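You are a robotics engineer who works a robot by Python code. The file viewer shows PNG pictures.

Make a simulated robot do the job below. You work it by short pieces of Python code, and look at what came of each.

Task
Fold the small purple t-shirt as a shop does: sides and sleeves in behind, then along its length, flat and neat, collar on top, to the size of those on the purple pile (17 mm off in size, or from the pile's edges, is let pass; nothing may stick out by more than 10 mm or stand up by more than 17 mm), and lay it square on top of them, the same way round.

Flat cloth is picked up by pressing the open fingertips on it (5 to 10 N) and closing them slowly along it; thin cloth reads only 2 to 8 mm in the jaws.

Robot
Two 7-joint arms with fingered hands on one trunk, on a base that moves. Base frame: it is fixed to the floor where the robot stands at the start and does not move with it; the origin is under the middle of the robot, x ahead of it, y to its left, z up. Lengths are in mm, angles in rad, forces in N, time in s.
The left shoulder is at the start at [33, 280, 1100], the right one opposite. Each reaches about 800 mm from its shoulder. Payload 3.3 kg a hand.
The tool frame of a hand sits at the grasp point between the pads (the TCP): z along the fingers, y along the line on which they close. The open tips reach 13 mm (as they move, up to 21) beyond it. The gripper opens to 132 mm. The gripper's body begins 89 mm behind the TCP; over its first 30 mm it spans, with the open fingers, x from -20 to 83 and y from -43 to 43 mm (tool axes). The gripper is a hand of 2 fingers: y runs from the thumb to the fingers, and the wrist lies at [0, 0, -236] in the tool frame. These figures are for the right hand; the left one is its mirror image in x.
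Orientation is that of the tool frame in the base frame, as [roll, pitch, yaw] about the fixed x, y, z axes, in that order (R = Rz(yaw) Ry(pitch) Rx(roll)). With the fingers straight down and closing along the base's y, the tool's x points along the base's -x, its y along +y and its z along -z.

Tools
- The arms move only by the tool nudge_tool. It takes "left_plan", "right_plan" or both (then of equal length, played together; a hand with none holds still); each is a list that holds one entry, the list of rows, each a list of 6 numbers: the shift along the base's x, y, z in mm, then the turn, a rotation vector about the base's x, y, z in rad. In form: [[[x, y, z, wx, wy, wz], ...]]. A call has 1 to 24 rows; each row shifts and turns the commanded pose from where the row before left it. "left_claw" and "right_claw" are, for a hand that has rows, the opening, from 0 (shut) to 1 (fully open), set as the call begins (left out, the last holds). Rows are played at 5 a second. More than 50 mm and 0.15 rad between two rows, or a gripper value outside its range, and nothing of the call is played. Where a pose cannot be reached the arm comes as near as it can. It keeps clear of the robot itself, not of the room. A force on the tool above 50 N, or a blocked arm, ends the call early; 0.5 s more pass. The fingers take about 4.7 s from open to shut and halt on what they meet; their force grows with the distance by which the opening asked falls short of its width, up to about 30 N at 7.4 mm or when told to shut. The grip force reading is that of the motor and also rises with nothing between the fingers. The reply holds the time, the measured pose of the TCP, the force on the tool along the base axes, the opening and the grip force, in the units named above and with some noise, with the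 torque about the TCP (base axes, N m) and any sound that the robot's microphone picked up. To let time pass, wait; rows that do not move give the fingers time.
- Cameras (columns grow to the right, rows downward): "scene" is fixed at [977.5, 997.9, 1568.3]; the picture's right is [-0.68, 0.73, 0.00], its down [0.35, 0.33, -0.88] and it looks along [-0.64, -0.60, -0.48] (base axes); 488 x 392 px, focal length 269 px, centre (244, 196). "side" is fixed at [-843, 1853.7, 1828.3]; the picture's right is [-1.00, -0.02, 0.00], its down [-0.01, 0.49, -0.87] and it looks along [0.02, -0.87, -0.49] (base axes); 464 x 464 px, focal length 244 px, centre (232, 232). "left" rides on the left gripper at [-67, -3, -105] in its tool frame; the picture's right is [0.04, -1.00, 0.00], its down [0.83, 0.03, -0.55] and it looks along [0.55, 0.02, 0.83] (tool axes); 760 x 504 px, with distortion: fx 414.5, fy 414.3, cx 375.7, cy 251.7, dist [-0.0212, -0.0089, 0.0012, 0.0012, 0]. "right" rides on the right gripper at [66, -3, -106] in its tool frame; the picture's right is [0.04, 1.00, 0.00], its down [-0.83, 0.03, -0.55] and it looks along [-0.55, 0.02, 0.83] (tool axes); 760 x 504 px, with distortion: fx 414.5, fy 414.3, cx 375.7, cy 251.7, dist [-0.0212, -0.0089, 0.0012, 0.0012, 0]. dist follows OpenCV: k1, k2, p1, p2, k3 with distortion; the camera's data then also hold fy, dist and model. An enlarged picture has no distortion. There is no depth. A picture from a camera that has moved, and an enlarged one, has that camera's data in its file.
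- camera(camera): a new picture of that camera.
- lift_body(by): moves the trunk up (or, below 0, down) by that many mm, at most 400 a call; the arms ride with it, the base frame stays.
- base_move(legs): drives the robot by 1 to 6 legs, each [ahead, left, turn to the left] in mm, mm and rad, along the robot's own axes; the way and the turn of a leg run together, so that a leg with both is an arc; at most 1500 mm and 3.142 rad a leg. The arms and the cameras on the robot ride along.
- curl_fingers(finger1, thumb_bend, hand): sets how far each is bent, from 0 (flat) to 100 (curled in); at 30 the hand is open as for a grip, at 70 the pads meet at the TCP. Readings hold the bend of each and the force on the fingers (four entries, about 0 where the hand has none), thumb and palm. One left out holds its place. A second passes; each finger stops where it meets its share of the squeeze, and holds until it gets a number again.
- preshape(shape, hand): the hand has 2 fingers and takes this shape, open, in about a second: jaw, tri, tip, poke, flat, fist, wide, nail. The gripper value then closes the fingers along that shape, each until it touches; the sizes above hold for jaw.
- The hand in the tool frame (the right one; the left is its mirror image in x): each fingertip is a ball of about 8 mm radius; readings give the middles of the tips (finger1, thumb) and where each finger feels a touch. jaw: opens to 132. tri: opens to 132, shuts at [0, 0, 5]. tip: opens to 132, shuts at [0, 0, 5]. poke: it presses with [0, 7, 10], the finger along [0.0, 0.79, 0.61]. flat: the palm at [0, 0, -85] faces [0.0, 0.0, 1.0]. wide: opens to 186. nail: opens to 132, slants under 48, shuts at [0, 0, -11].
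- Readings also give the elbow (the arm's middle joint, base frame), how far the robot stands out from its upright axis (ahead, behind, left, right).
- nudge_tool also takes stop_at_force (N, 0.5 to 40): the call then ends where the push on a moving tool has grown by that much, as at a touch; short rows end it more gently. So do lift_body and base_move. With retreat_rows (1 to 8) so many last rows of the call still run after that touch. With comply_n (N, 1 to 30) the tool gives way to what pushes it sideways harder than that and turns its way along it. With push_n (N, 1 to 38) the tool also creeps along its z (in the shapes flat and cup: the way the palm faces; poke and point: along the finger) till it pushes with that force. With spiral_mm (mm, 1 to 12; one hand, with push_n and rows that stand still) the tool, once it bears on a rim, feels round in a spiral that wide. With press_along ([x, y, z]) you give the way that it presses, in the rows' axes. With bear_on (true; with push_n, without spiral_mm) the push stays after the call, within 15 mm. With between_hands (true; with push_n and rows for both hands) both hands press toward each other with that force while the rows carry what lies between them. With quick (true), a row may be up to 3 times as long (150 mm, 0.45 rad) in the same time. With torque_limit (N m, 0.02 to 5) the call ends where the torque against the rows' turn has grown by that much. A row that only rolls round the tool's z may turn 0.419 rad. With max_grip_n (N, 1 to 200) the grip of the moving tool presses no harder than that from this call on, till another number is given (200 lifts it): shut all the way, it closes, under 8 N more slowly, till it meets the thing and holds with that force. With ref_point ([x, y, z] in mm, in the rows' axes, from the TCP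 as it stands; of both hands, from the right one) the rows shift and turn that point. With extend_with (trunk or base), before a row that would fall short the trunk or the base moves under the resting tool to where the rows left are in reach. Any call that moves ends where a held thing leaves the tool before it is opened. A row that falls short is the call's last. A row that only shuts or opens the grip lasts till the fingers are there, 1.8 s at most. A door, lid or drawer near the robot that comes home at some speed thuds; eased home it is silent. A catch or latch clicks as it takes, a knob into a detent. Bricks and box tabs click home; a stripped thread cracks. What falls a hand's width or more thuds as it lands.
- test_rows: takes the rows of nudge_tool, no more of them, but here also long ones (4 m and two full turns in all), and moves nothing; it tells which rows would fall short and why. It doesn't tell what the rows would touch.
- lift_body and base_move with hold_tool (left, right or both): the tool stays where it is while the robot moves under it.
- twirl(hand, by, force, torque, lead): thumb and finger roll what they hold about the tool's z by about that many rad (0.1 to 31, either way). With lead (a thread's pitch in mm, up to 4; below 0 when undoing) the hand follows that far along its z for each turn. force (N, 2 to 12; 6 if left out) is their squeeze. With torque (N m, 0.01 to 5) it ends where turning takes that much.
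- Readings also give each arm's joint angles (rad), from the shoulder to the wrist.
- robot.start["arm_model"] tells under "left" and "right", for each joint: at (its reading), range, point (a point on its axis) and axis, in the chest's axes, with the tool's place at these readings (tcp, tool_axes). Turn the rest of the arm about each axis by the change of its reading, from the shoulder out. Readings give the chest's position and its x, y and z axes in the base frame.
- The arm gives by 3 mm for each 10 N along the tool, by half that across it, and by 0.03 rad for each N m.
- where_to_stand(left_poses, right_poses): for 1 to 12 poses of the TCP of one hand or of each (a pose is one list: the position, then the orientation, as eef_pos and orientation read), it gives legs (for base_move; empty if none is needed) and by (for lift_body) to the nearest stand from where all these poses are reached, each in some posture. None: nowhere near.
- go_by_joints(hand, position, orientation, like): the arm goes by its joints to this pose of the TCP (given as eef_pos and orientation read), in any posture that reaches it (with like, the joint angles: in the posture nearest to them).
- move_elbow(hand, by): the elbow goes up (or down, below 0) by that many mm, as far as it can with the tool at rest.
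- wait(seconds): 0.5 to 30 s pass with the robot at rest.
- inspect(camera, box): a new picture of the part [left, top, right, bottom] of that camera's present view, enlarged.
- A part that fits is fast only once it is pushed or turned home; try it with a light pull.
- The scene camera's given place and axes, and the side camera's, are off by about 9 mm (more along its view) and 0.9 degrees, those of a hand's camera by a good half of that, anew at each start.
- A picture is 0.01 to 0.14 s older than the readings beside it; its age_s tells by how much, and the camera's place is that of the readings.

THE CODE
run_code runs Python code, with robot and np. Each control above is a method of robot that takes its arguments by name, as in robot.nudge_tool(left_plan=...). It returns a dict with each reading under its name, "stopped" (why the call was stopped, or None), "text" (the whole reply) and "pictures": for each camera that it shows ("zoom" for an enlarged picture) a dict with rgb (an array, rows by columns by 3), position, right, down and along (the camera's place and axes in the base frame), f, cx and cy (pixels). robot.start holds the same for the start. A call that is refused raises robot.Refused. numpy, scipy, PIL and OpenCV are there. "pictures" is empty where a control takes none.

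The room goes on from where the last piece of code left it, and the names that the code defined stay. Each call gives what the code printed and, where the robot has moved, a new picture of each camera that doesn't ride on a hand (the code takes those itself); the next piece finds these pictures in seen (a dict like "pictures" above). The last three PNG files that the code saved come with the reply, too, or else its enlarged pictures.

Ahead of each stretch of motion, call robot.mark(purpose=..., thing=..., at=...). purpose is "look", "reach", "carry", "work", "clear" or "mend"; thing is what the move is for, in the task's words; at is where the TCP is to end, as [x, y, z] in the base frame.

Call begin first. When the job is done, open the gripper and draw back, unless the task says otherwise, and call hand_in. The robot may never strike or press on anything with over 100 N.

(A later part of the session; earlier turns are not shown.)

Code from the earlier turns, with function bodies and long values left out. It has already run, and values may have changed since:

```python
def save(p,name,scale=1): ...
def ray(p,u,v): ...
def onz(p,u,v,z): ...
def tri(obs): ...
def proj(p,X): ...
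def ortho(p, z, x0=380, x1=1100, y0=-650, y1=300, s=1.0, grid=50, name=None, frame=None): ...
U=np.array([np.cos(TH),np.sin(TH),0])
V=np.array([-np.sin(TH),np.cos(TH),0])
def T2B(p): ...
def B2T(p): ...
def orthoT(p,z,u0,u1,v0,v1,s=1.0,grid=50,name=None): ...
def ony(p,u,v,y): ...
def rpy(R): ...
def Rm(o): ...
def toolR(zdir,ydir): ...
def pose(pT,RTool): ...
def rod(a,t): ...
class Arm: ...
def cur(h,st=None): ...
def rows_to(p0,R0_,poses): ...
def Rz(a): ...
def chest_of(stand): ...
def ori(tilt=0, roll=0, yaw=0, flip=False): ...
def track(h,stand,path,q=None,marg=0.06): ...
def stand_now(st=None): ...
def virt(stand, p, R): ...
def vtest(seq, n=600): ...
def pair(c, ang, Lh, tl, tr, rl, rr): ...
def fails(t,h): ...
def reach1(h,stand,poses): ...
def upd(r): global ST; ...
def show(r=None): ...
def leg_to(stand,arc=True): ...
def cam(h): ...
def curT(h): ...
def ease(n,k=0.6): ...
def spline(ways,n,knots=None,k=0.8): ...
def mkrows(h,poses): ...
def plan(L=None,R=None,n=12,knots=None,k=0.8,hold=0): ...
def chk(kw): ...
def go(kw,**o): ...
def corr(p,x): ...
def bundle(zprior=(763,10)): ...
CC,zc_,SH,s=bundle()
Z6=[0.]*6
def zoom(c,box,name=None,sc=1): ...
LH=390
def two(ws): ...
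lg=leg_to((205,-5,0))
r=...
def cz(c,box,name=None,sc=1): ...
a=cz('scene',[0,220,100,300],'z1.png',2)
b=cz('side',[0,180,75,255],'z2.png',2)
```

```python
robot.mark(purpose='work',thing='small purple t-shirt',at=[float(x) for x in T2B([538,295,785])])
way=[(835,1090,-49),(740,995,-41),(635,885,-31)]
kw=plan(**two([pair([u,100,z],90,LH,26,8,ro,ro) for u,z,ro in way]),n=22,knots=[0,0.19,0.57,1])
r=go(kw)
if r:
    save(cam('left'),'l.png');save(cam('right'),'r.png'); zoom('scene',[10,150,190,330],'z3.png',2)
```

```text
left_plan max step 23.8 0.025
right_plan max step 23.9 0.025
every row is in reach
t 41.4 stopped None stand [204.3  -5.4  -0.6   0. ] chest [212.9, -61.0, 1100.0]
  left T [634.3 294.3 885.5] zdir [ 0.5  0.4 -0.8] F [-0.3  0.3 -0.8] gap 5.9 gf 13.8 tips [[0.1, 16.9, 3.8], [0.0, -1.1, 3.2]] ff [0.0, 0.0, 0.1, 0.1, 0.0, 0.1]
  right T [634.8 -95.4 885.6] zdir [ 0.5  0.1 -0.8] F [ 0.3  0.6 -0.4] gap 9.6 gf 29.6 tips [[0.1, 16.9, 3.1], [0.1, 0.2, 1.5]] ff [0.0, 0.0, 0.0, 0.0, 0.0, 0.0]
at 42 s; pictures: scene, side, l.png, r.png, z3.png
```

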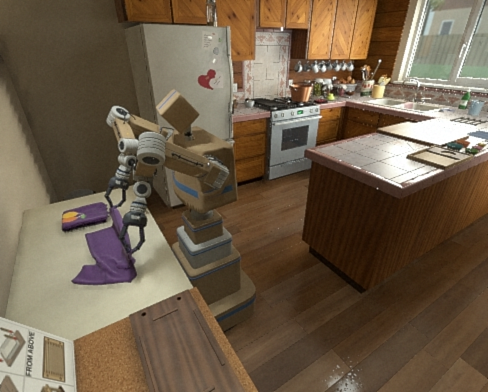

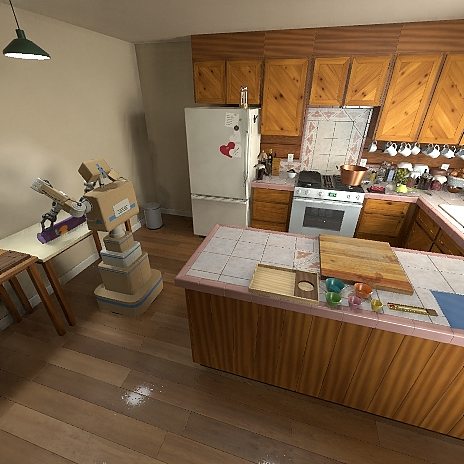

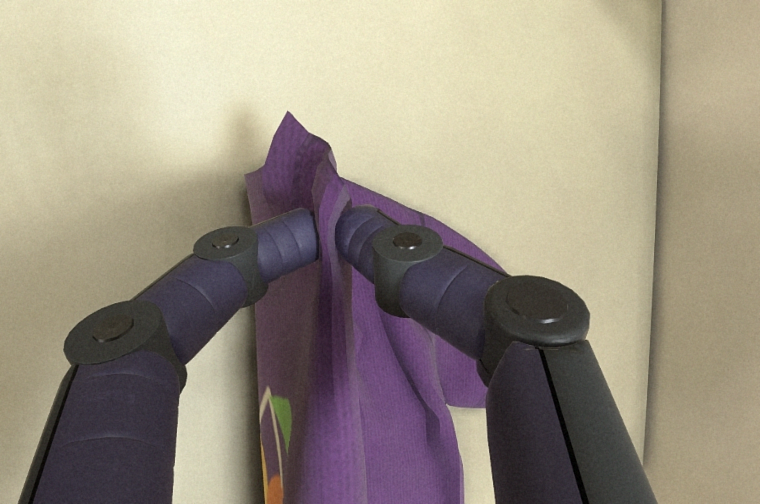

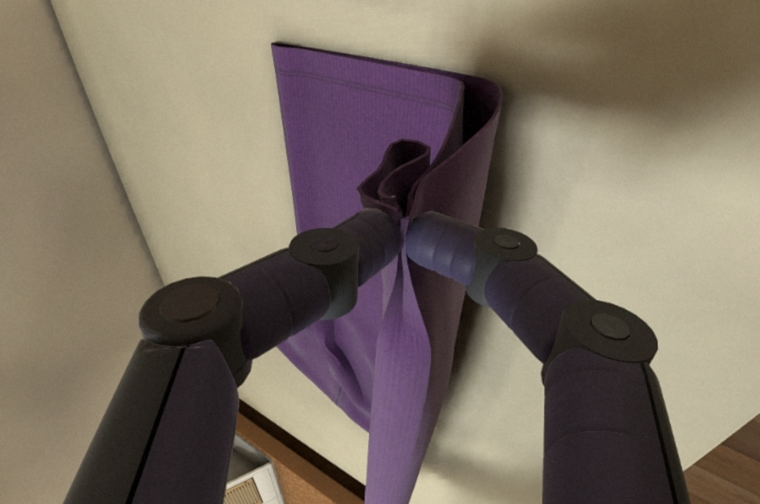

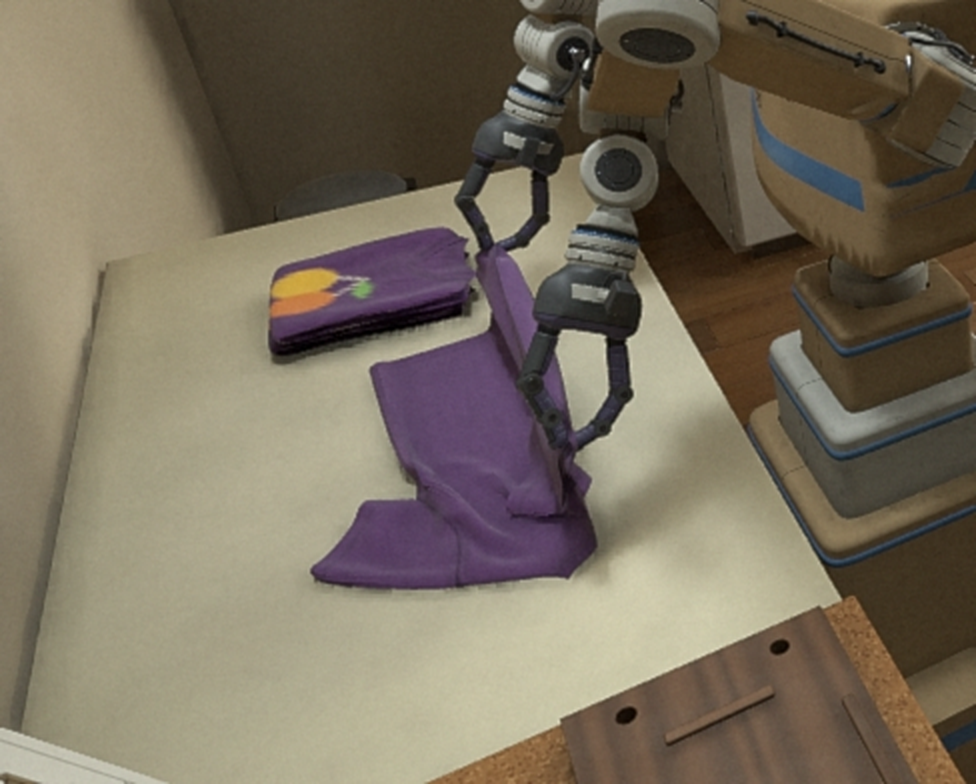

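```python
a=cz('scene',[60,215,160,295],'z1.png',2)
orthoT(a,765,480,950,-160,380,s=1.8,grid=50,name='o1.png')
```

```text
at 44 s; pictures: z1.png, o1.png
```

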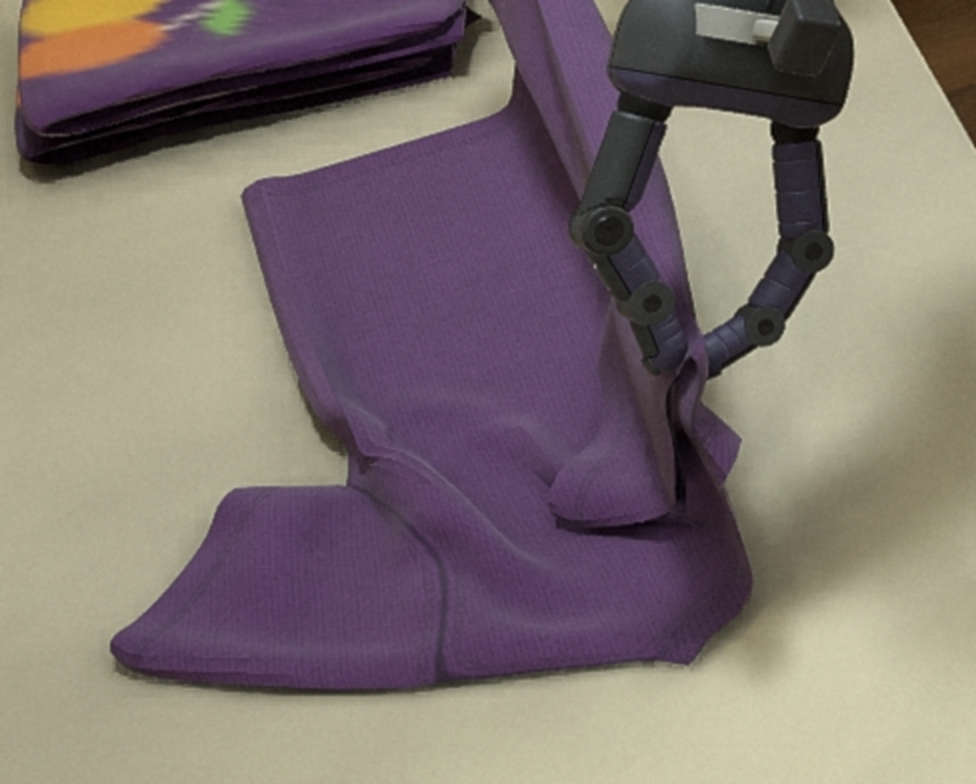

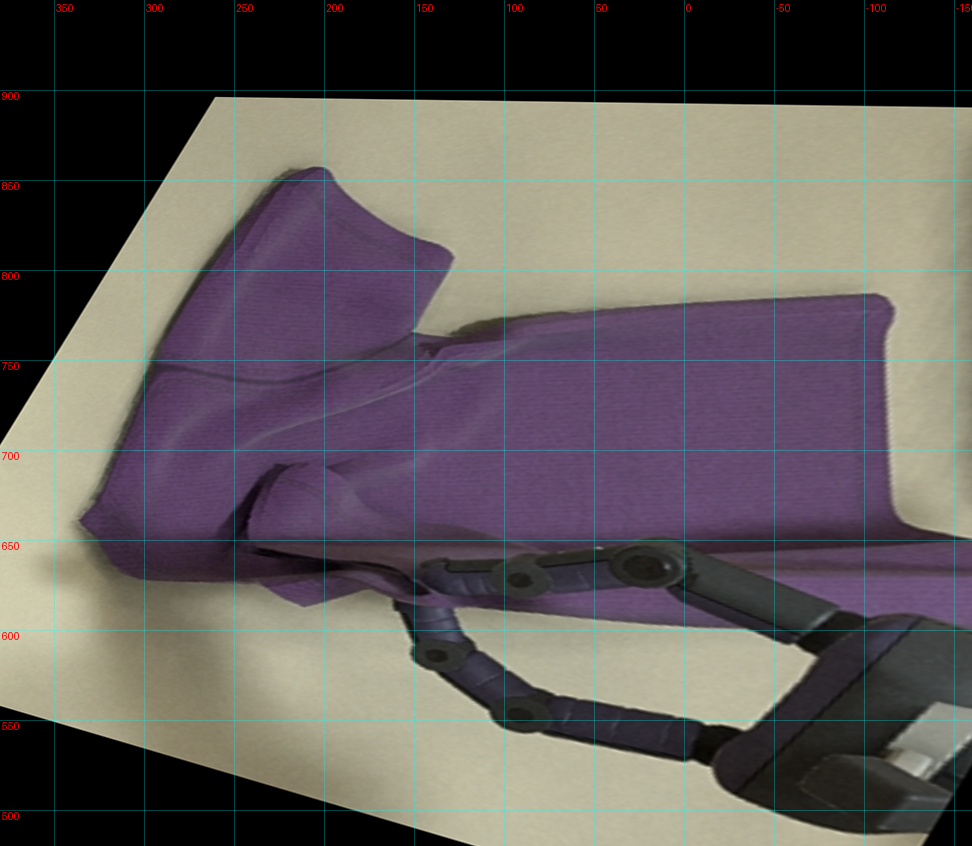

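```python
robot.mark(purpose='work',thing='small purple t-shirt',at=[float(x) for x in T2B([498,295,785])])
r=upd(robot.base_move(legs=[[-40,0,0]])); show(r)
a=cz('scene',[60,215,160,295],'z1.png',2)
orthoT(a,765,480,950,-160,380,s=1.8,grid=50,name='o1.png')
```

```text
t 45.9 stopped None stand [164.2  -6.2  -0.1   0. ] chest [173.9, -50.4, 1100.0]
  left T [593.8 295.  885.4] zdir [ 0.5  0.4 -0.8] F [-0.2  0.1 -0.8] gap 5.9 gf 13.4 tips [[0.1, 16.9, 3.8], [0.0, -1.1, 3.2]] ff [0.1, 0.0, 0.0, 0.0, 0.1, 0.1]
  right T [594.7 -95.2 885.1] zdir [ 0.5  0.1 -0.8] F [ 0.1  0.3 -0.5] gap 9.6 gf 30.1 tips [[0.1, 16.9, 3.1], [0.0, 0.3, 2.1]] ff [0.0, 0.0, 0.0, 0.2, 0.1, 0.0]
at 46 s; pictures: scene, side, z1.png, o1.png
```

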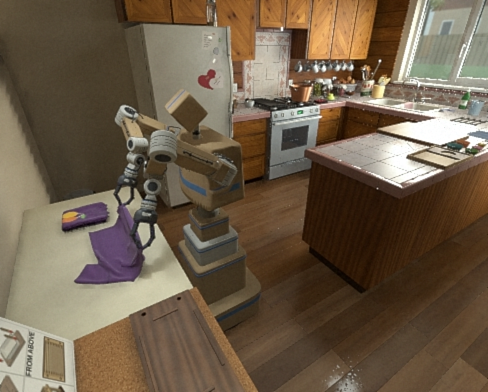

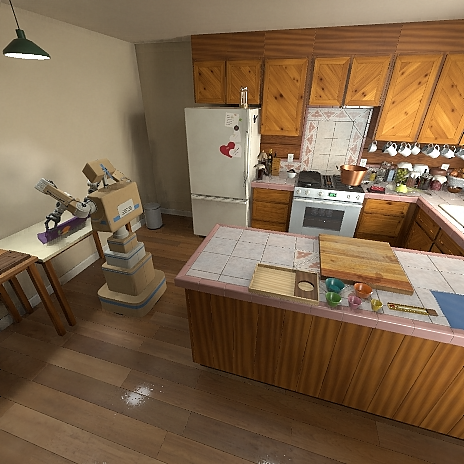

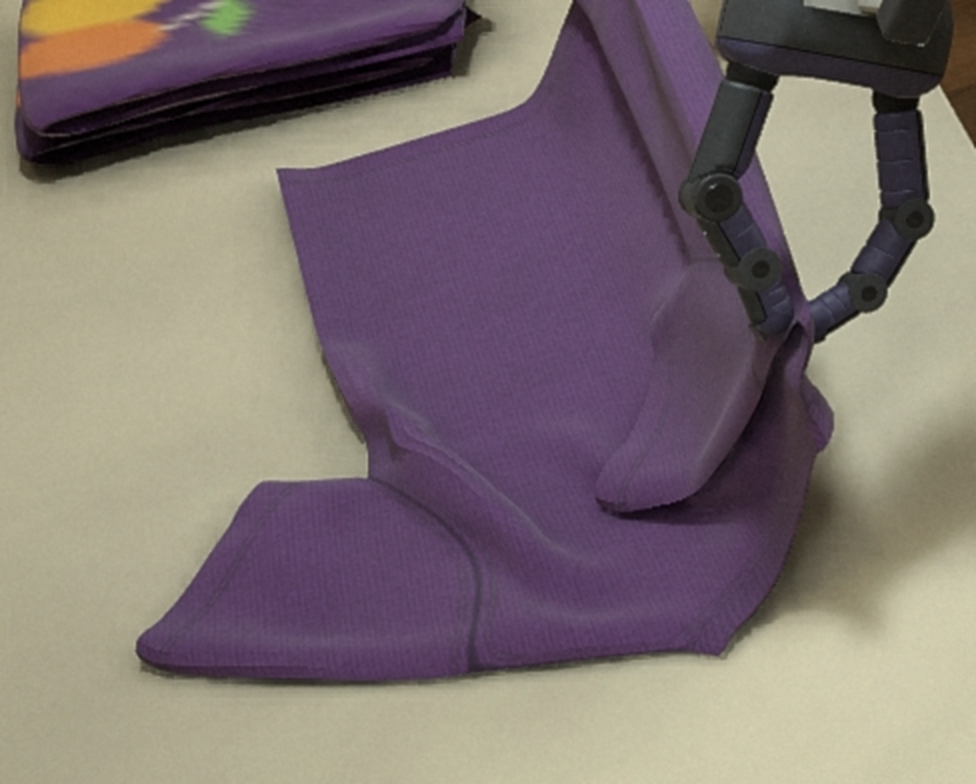

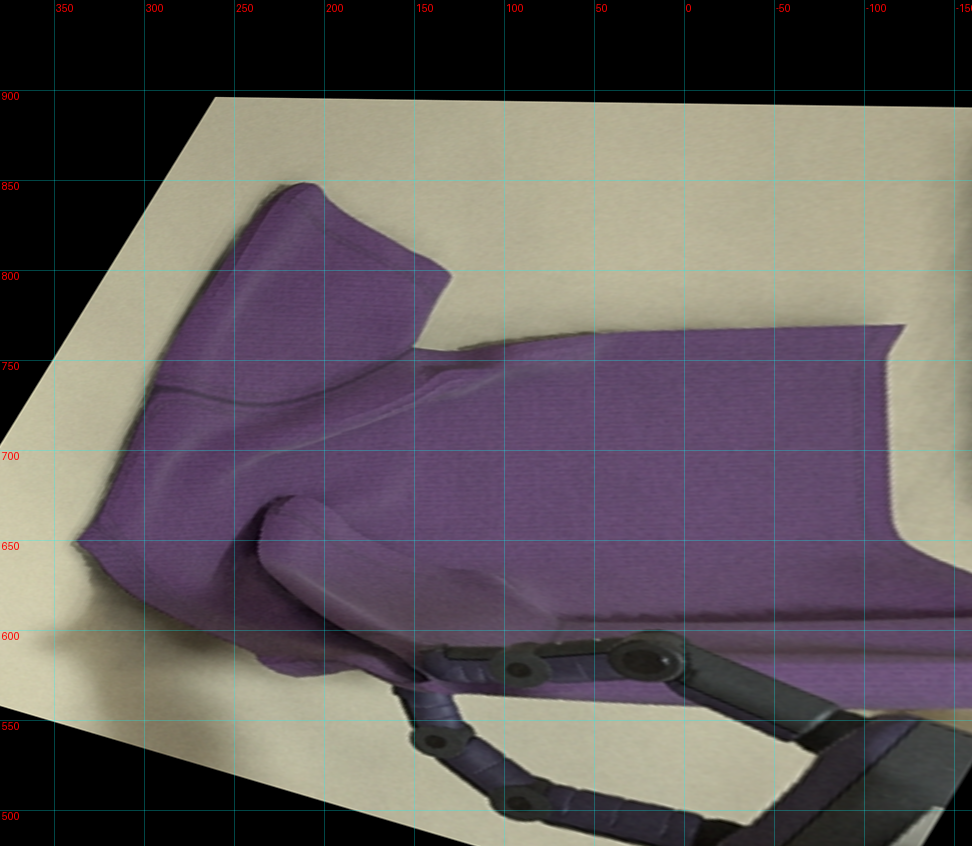

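```python
kw=plan(**two([pair([548,100,828],90,LH,26,8,-26,-26),pair([515,100,784],90,LH,26,8,-22,-22)]),n=12)
r=go(kw)
if r:
    save(cam('left'),'l.png');save(cam('right'),'r.png'); a=cz('scene',[60,205,180,301],'z1.png',2)
```

```text
left_plan max step 16.0 0.019
right_plan max step 16.1 0.02
every row is in reach
t 51.0 stopped None stand [164.4  -6.2  -0.1   0. ] chest [173.8, -50.5, 1099.6]
  left T [514.6 294.6 784. ] zdir [ 0.3  0.4 -0.8] F [-0.2  0.5 -0.9] gap 5.9 gf 13.6 tips [[0.1, 16.9, 3.8], [0.0, -1.1, 3.2]] ff [0.0, 0.0, 0.1, 0.0, 0.0, 0.0]
  right T [515.  -94.7 784.3] zdir [ 0.4  0.1 -0.9] F [0.1 0.2 0.4] gap 9.6 gf 30.2 tips [[0.1, 16.9, 3.1], [0.0, 0.3, 2.1]] ff [0.0, 0.1, 0.0, 0.0, 0.0, 0.0]
at 52 s; pictures: scene, side, l.png, r.png, z1.png
```

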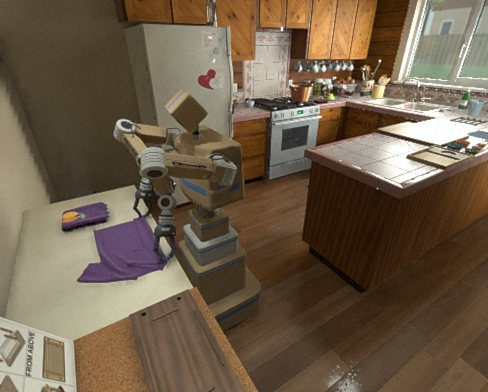

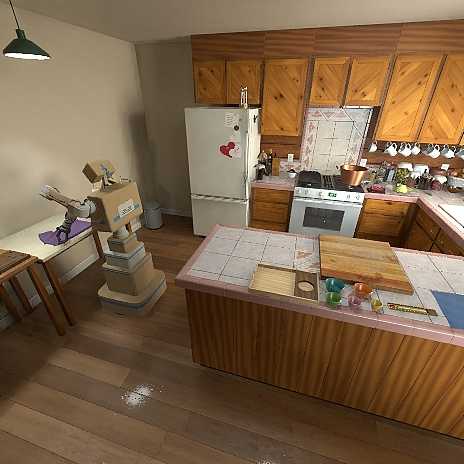

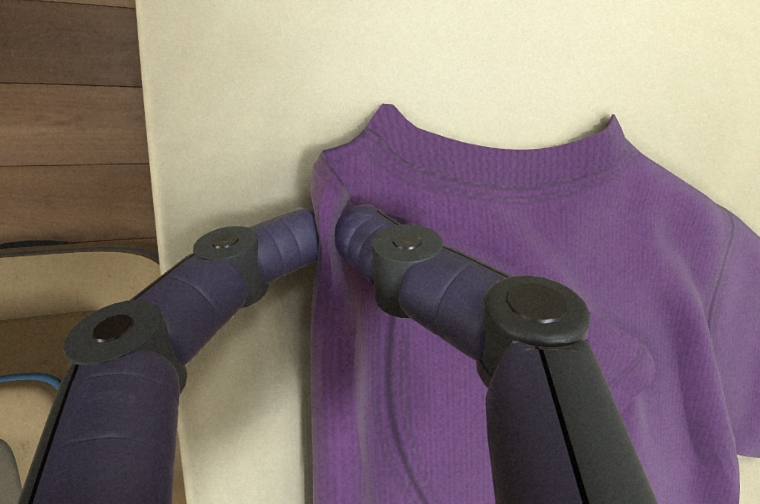

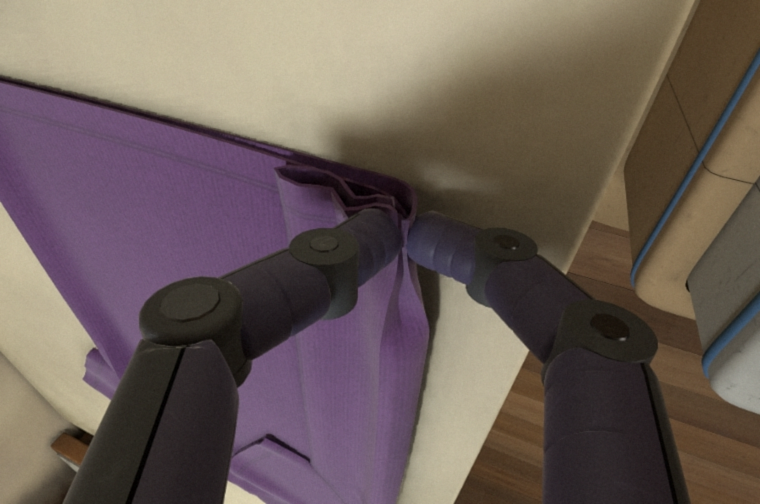

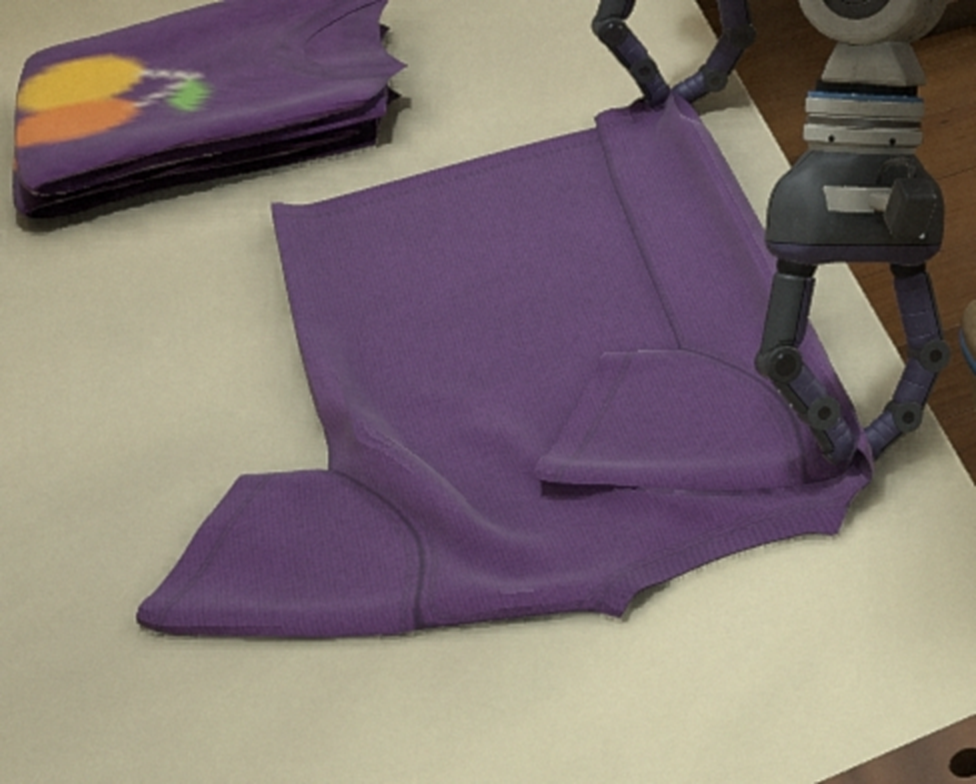

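```python
robot.mark(purpose='clear',thing='small purple t-shirt',at=[float(x) for x in T2B([505,295,850])])
kw=plan(**two([pair([507,100,789],90,LH,26,8,-22,-22)]),n=6,k=0,hold=1)
r=go(kw,left_claw=42/132,right_claw=42/132)
if r:
    save(cam('left'),'l.png');save(cam('right'),'r.png'); a=cz('scene',[60,205,180,301],'z1.png',2)
```

```text
left_plan max step 1.5 0.001
right_plan max step 1.5 0.001
every row is in reach
t 53.5 stopped None stand [164.4  -6.2  -0.1   0. ] chest [173.7, -50.4, 1099.6]
  left T [507.2 295.3 788.7] zdir [ 0.3  0.4 -0.8] F [ 0.   0.3 -0.9] gap 43.7 gf 0.1 tips [[0.3, 29.1, 4.1], [0.0, -29.6, 4.2]] ff [0.0, 0.1, 0.1, 0.0, 0.0, 0.0]
  right T [506.2 -95.3 789. ] zdir [ 0.4  0.1 -0.9] F [ 0.   0.3 -0.2] gap 41.9 gf 0.1 tips [[0.4, 28.9, 5.1], [-0.4, -30.0, 5.2]] ff [0.0, 0.0, 0.0, 0.1, 0.1, 0.1]
at 54 s; pictures: scene, side, l.png, r.png, z1.png
```

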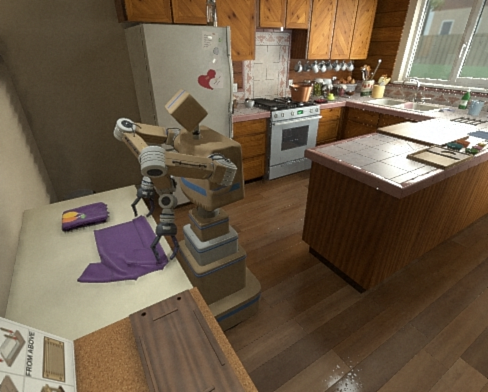

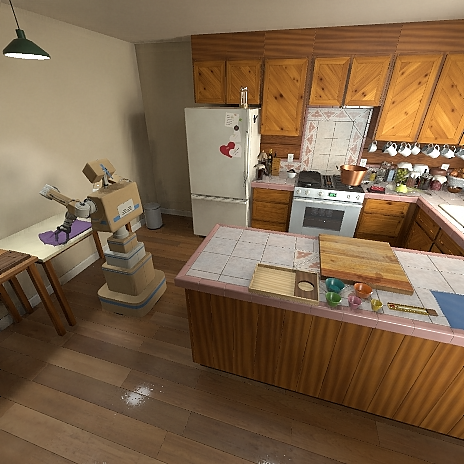

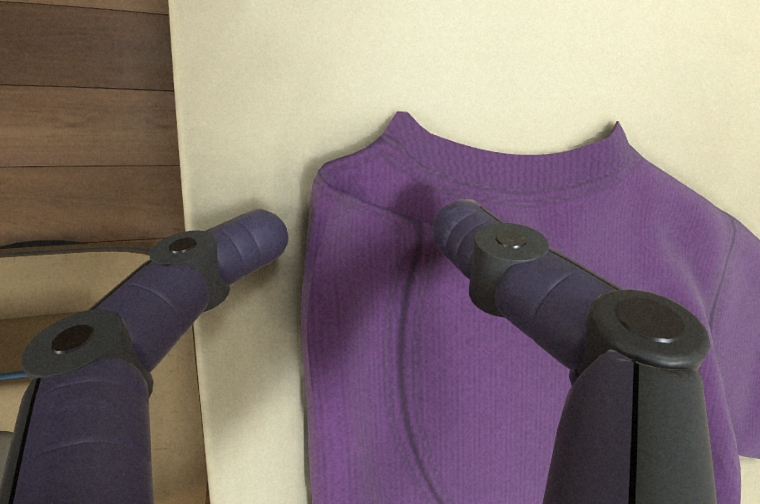

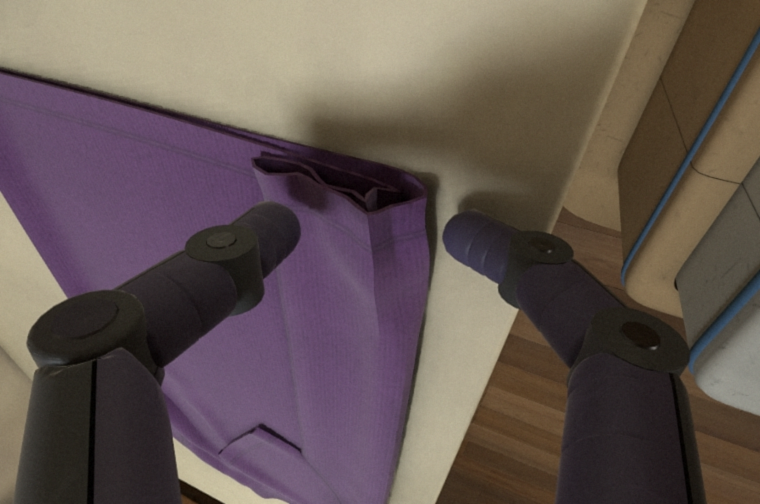

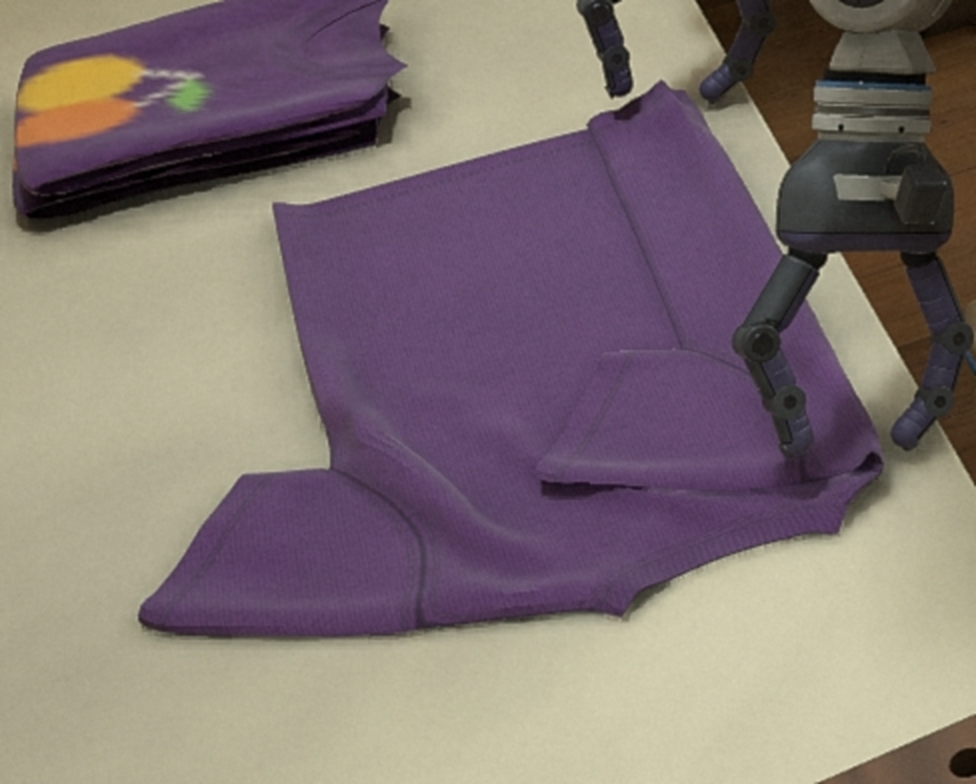

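```python
def cc(h): return corr(cam(h),CC[h])
S5=a; L5=cc('left'); R5=cc('right')
orthoT(S5,766,450,900,-160,380,s=1.8,grid=25,name='o1.png')
zr=cz('right',[230,120,470,280],'z1.png')
zd2=zoom('side',[25,200,95,270],'z2.png',2)
```

```text
at 54 s; pictures: o1.png, z1.png, z2.png
```

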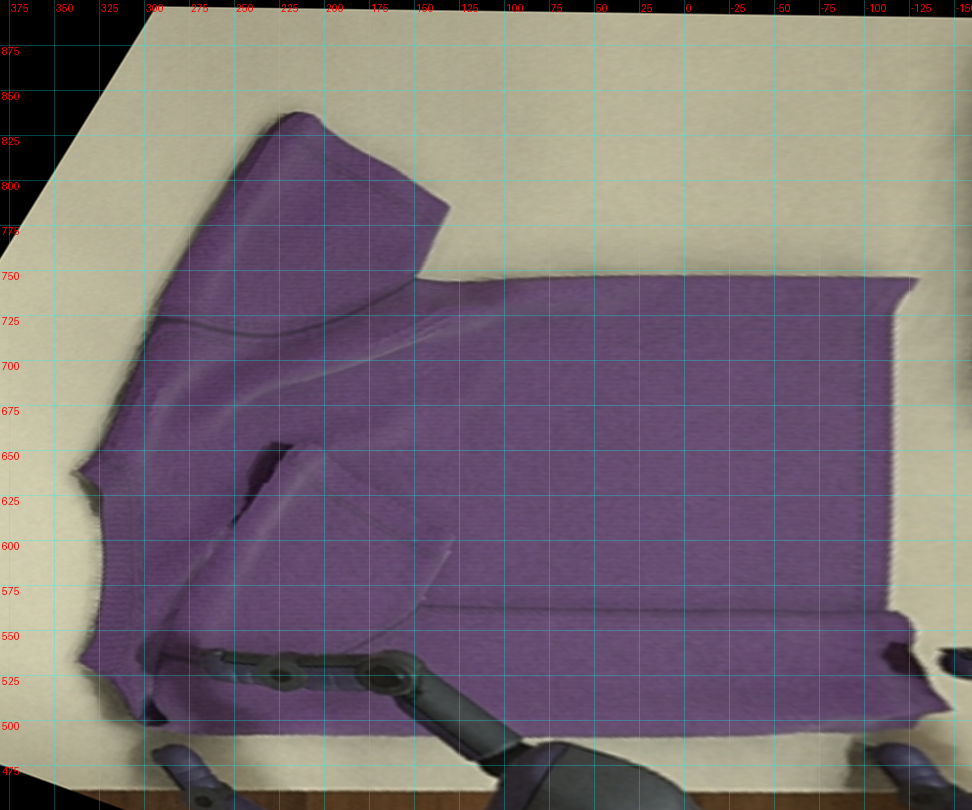

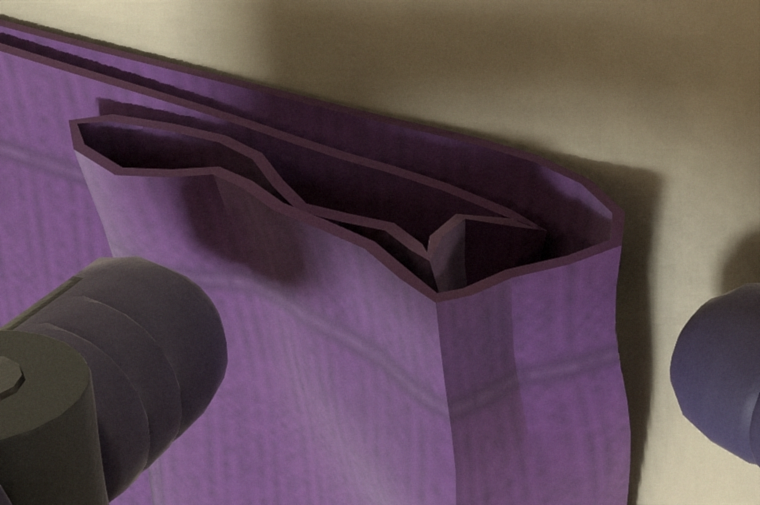

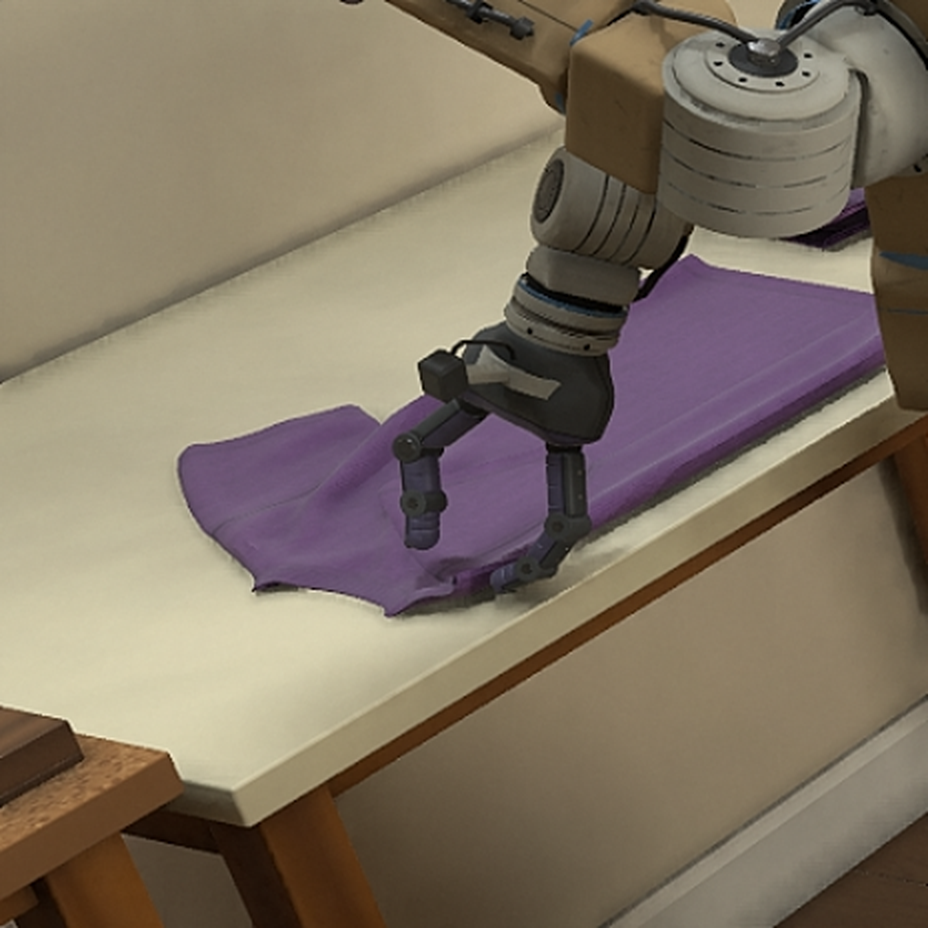

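```python
def onv(p,a,b,v):
    o,d=ray(p,a,b); return B2T(o+d*(v-o@V)/(d@V))
def onu(p,a,b,u):
    o,d=ray(p,a,b); return B2T(o+d*(u-o@U)/(d@U))
print('hem bottom edge',B2T(onz(zr,300,88,762)),B2T(onz(zr,100,40,762)))
for px in [(437,298),(620,240),(620,210),(540,153),(75,122),(78,150),(300,207),(300,88),(545,228)]:
    print(px,onv(zr,*px,-112))
print(tri([(zr,437,298),(S5,662/2,83/2)]), B2T(tri([(zr,437,298),(S5,662/2,83/2)])[0]))
print('far hem corner',B2T(onz(S5,275/2,204/2,766)),B2T(onz(S5,275/2,204/2,775)))
for SC in [(275,-55,0,0),(285,-55,0,0),(275,-35,0,0),(300,-55,0,0)]:
  for tl,tr in ((0,0),(10,10)):
    seq=[(SC,([u,215,z],ori(tl,ro,90)),([u2,-98,z2],ori(tr,ro2,90))) for u,z,ro,u2,z2,ro2 in [(815,830,0,730,830,0),(815,773,0,730,773,0),(770,870,-10,715,800,-5),(680,905,-10,682,815,-10),(590,870,-5,655,800,-15),(540,790,0,640,785,-20)]]
    print(SC,tl,vtest(seq,120))
```

```text
hem bottom edge [ 537.1 -105.1  762. ] [ 563.4 -104.9  762. ]
(437, 298) [ 504.3 -112.   800.1]
(620, 240) [ 493.4 -112.   785.4]
(620, 210) [ 494.9 -112.   780.8]
(540, 153) [ 504.7 -112.   774.6]
(75, 122) [ 546.3 -112.   789.5]
(78, 150) [ 543.  -112.   793.6]
(300, 207) [ 520.4 -112.   793.1]
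(300, 88) [ 530.7 -112.   773.6]
(545, 228) [ 499.9 -112.   786.5]
(array([ 466. , -231.7,  788.9]), [1.2, 1.2]) [ 510.1 -103.2  788.9]
far hem corner [ 744.1 -126.4  766. ] [ 743.4 -111.3  775. ]
(275, -55, 0, 0) 0 every row is in reach
(275, -55, 0, 0) 10 every row is in reach
(285, -55, 0, 0) 0 every row is in reach
(285, -55, 0, 0) 10 every row is in reach
(275, -35, 0, 0) 0 every row is in reach
(275, -35, 0, 0) 10 every row is in reach
(300, -55, 0, 0) 0 left hand would fall short: row 6 (row 6: joint 3, 4 at its end (1 is at the shoulder); short by 70.0 mm and 0.052 rad; 
(300, -55, 0, 0) 10 left hand would fall short: row 6 (row 6: joint 3, 4 at its end (1 is at the shoulder); short by 34.0 mm and 0.017 rad;
at 54 s; pictures: scene, side
```

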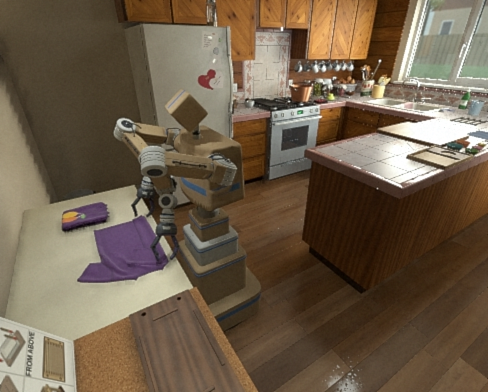

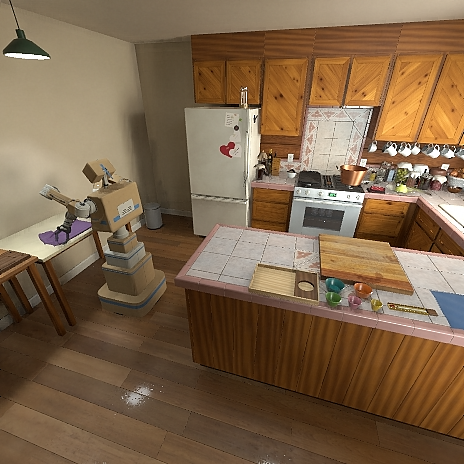

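```python
robot.mark(purpose='work',thing='small purple t-shirt',at=[float(x) for x in T2B([475,-90,778])])
kw=plan(L=[([497,291,815],ori(24,-12,90)),([475,285,806],ori(20,0,90))],R=[([497,-93,818],ori(8,-12,90)),([475,-90,808],ori(5,0,90))],n=8)
r=go(kw)
if r:
    kw=plan(L=[([475,285,786],ori(20,0,90))],R=[([475,-90,787],ori(5,0,90))],n=3)
    r=go(kw)
    r=upd(robot.nudge_tool(left_plan=[[Z6]*5],right_plan=[[Z6]*5],push_n=7,press_along=[0,0,-1])); show(r)
    save(cam('left'),'l.png');cz('right',[150,100,450,300],'r.png'); a=cz('scene',[60,205,180,301],'z1.png',2)
```

```text
left_plan max step 9.6 0.072
right_plan max step 10.3 0.072
every row is in reach
t 55.6 stopped None stand [164.4  -6.2  -0.1   0. ] chest [173.8, -50.2, 1100.4]
  left T [474.6 285.6 806.3] zdir [ 0.   0.3 -0.9] F [ 0.1  0.  -0.3] gap 43.7 gf 0.1 tips [[0.3, 29.1, 4.1], [0.0, -29.6, 4.2]] ff [0.1, 0.0, 0.1, 0.0, 0.0, 0.0]
  right T [475.5 -90.2 808.3] zdir [-0.   0.1 -1. ] F [ 0.   0.3 -0.3] gap 41.9 gf 0.1 tips [[0.4, 28.9, 5.1], [-0.4, -30.0, 5.2]] ff [0.1, 0.0, 0.0, 0.0, 0.0, 0.1]
left_plan max step 9.5 0.003
right_plan max step 9.9 0.004
every row is in reach
t 56.7 stopped None stand [164.4  -6.2  -0.1   0. ] chest [173.9, -50.2, 1099.9]
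  left T [474.7 284.4 786.3] zdir [ 0.   0.3 -0.9] F [-0.   0.1 -0.5] gap 43.7 gf 0.1 tips [[0.3, 29.1, 4.1], [0.0, -29.6, 4.2]] ff [0.0, 0.1, 0.1, 0.0, 0.1, 0.0]
  right T [474.4 -89.3 786.9] zdir [-0.   0.1 -1. ] F [-0.2  0.1  0. ] gap 41.9 gf 0.1 tips [[0.4, 28.9, 5.1], [-0.4, -30.0, 5.2]] ff [0.0, 0.1, 0.0, 0.1, 0.0, 0.1]
t 58.2 stopped None stand [164.4  -6.2  -0.1   0. ] chest [173.5, -50.0, 1100.1]
  left T [475.1 284.6 776.4] zdir [ 0.   0.3 -0.9] F [0.1 0.5 3.4] gap 43.4 gf 0.0 tips [[0.3, 29.1, 4.1], [0.3, -28.7, 4.2]] ff [0.0, 0.1, 0.1, 0.0, 0.0, 0.1]
  right T [475.3 -89.3 777.7] zdir [ 0.   0.1 -1. ] F [0.  0.7 4.6] gap 41.9 gf 0.0 tips [[0.4, 28.9, 5.1], [0.8, -29.5, 5.7]] ff [0.0, 0.0, 0.0, 0.0, 0.0, 0.0]
at 58 s; pictures: scene, side, l.png, r.png, z1.png
```

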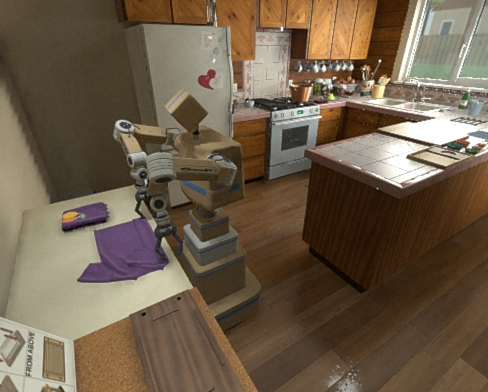

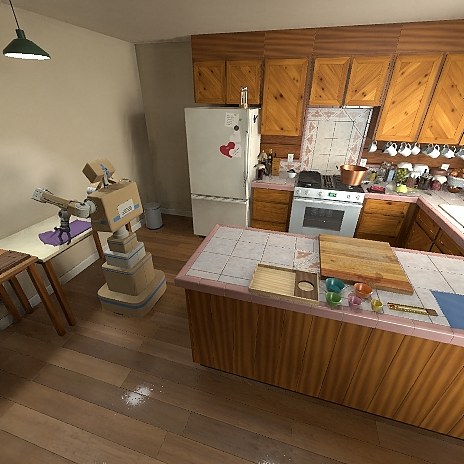

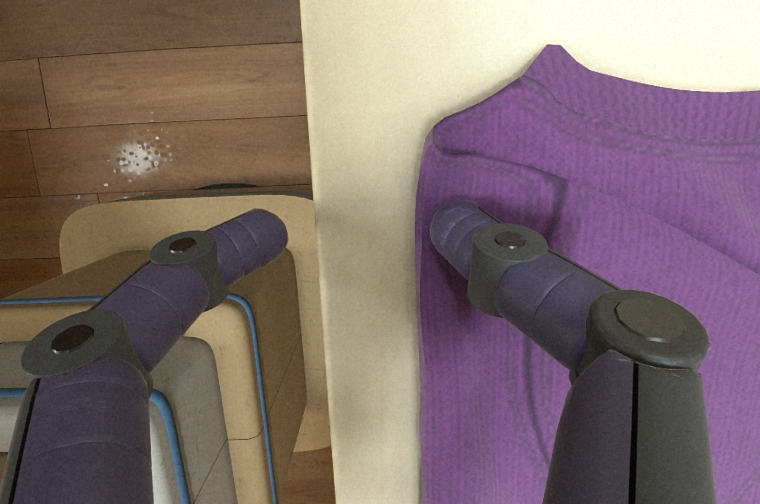

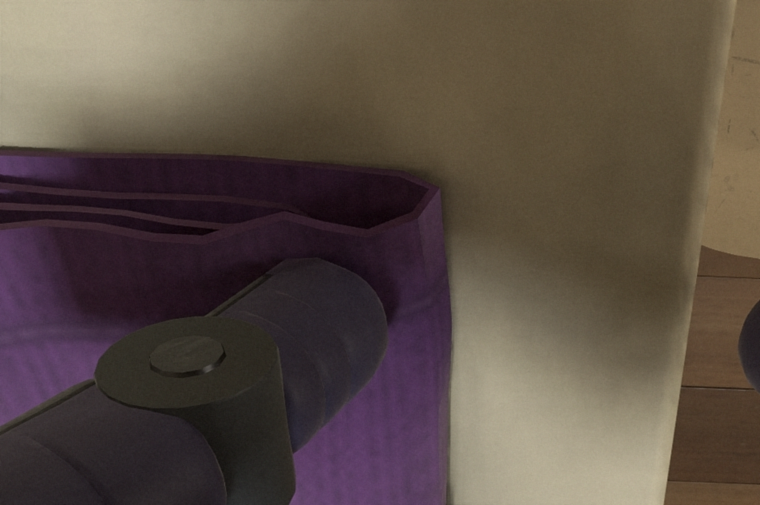

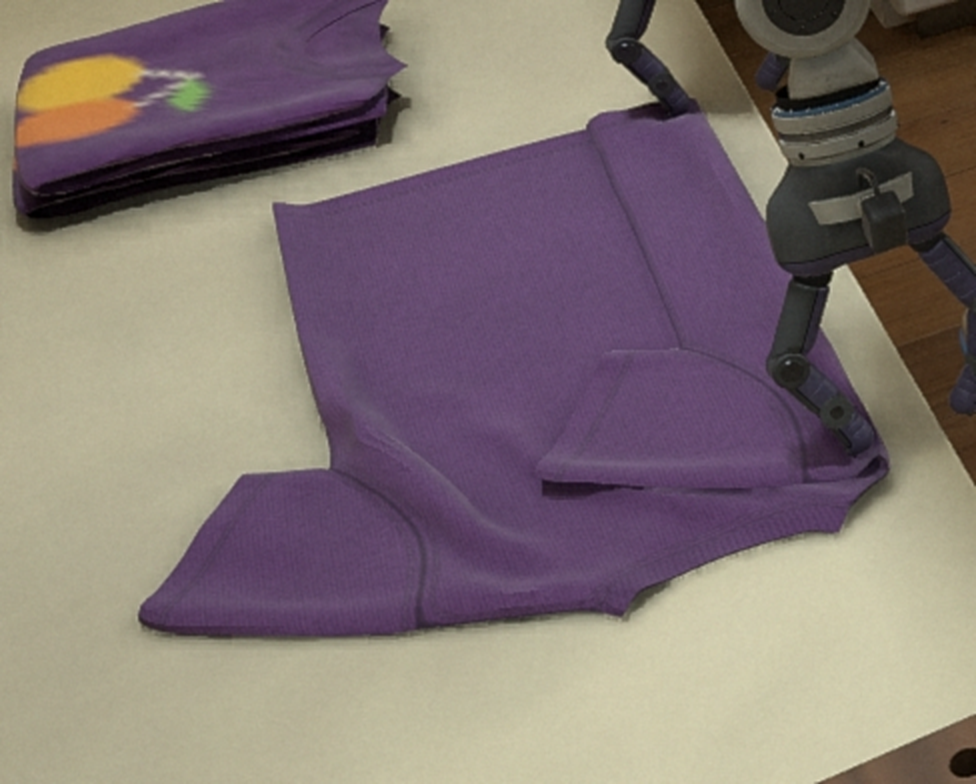

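```python
robot.mark(purpose='reach',thing='small purple t-shirt',at=[float(x) for x in T2B([818,215,830])])
kw=plan(L=[([480,284,815],ori(20,0,90)),([580,272,845],ori(14,0,90)),([702,258,835],ori(8,0,90))],R=[([480,-89,815],ori(5,0,90)),([540,-75,845],ori(6,0,90)),([612,-52,835],ori(8,0,90))],n=13,knots=[0,0.2,0.58,1])
r=go(kw,left_claw=30/132,right_claw=30/132)
if r:
    Ra=cc('right'); save(Ra,'r0.png')
    lg=leg_to((280,-50,0)); r=upd(robot.base_move(legs=[lg])); show(r)
    L6=cc('left');R6=cc('right');save(L6,'l.png');save(R6,'r.png'); S6=cz('scene',[60,205,180,301],'z1.png',2)
```

```text
left_plan max step 37.1 0.039
right_plan max step 22.7 0.008
every row is in reach
t 62.0 stopped None stand [164.4  -6.2  -0.1   0. ] chest [174.9, -50.4, 1100.3]
  left T [702.1 257.7 834.1] zdir [-0.   0.1 -1. ] F [ 0.1 -0.2  0.2] gap 30.4 gf 0.0 tips [[0.6, 22.9, 5.1], [-0.3, -24.4, 5.0]] ff [0.0, 0.0, 0.0, 0.0, 0.1, 0.0]
  right T [612.3 -51.8 833.5] zdir [ 0.   0.1 -1. ] F [-0.1  0.1 -0.4] gap 29.8 gf 0.1 tips [[0.3, 23.3, 5.5], [-0.3, -23.7, 5.5]] ff [0.0, 0.0, 0.0, 0.0, 0.0, 0.1]
t 63.9 stopped None stand [276.1 -47.2   0.2   0. ] chest [276.6, -123.1, 1100.2]
  left T [818.5 215.1 833.5] zdir [-0.   0.1 -1. ] F [-0.2 -0.3 -0.3] gap 30.4 gf 0.1 tips [[0.6, 22.9, 5.1], [-0.3, -24.4, 5.0]] ff [0.0, 0.0, 0.0, 0.0, 0.0, 0.0]
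  right T [729.5 -94.7 833.3] zdir [ 0.   0.1 -1. ] F [-0.1 -0.  -0.5] gap 29.8 gf 0.0 tips [[0.3, 23.3, 5.5], [-0.3, -23.7, 5.5]] ff [0.0, 0.0, 0.0, 0.0, 0.1, 0.1]
at 64 s; pictures: scene, side, l.png, r.png, z1.png
```

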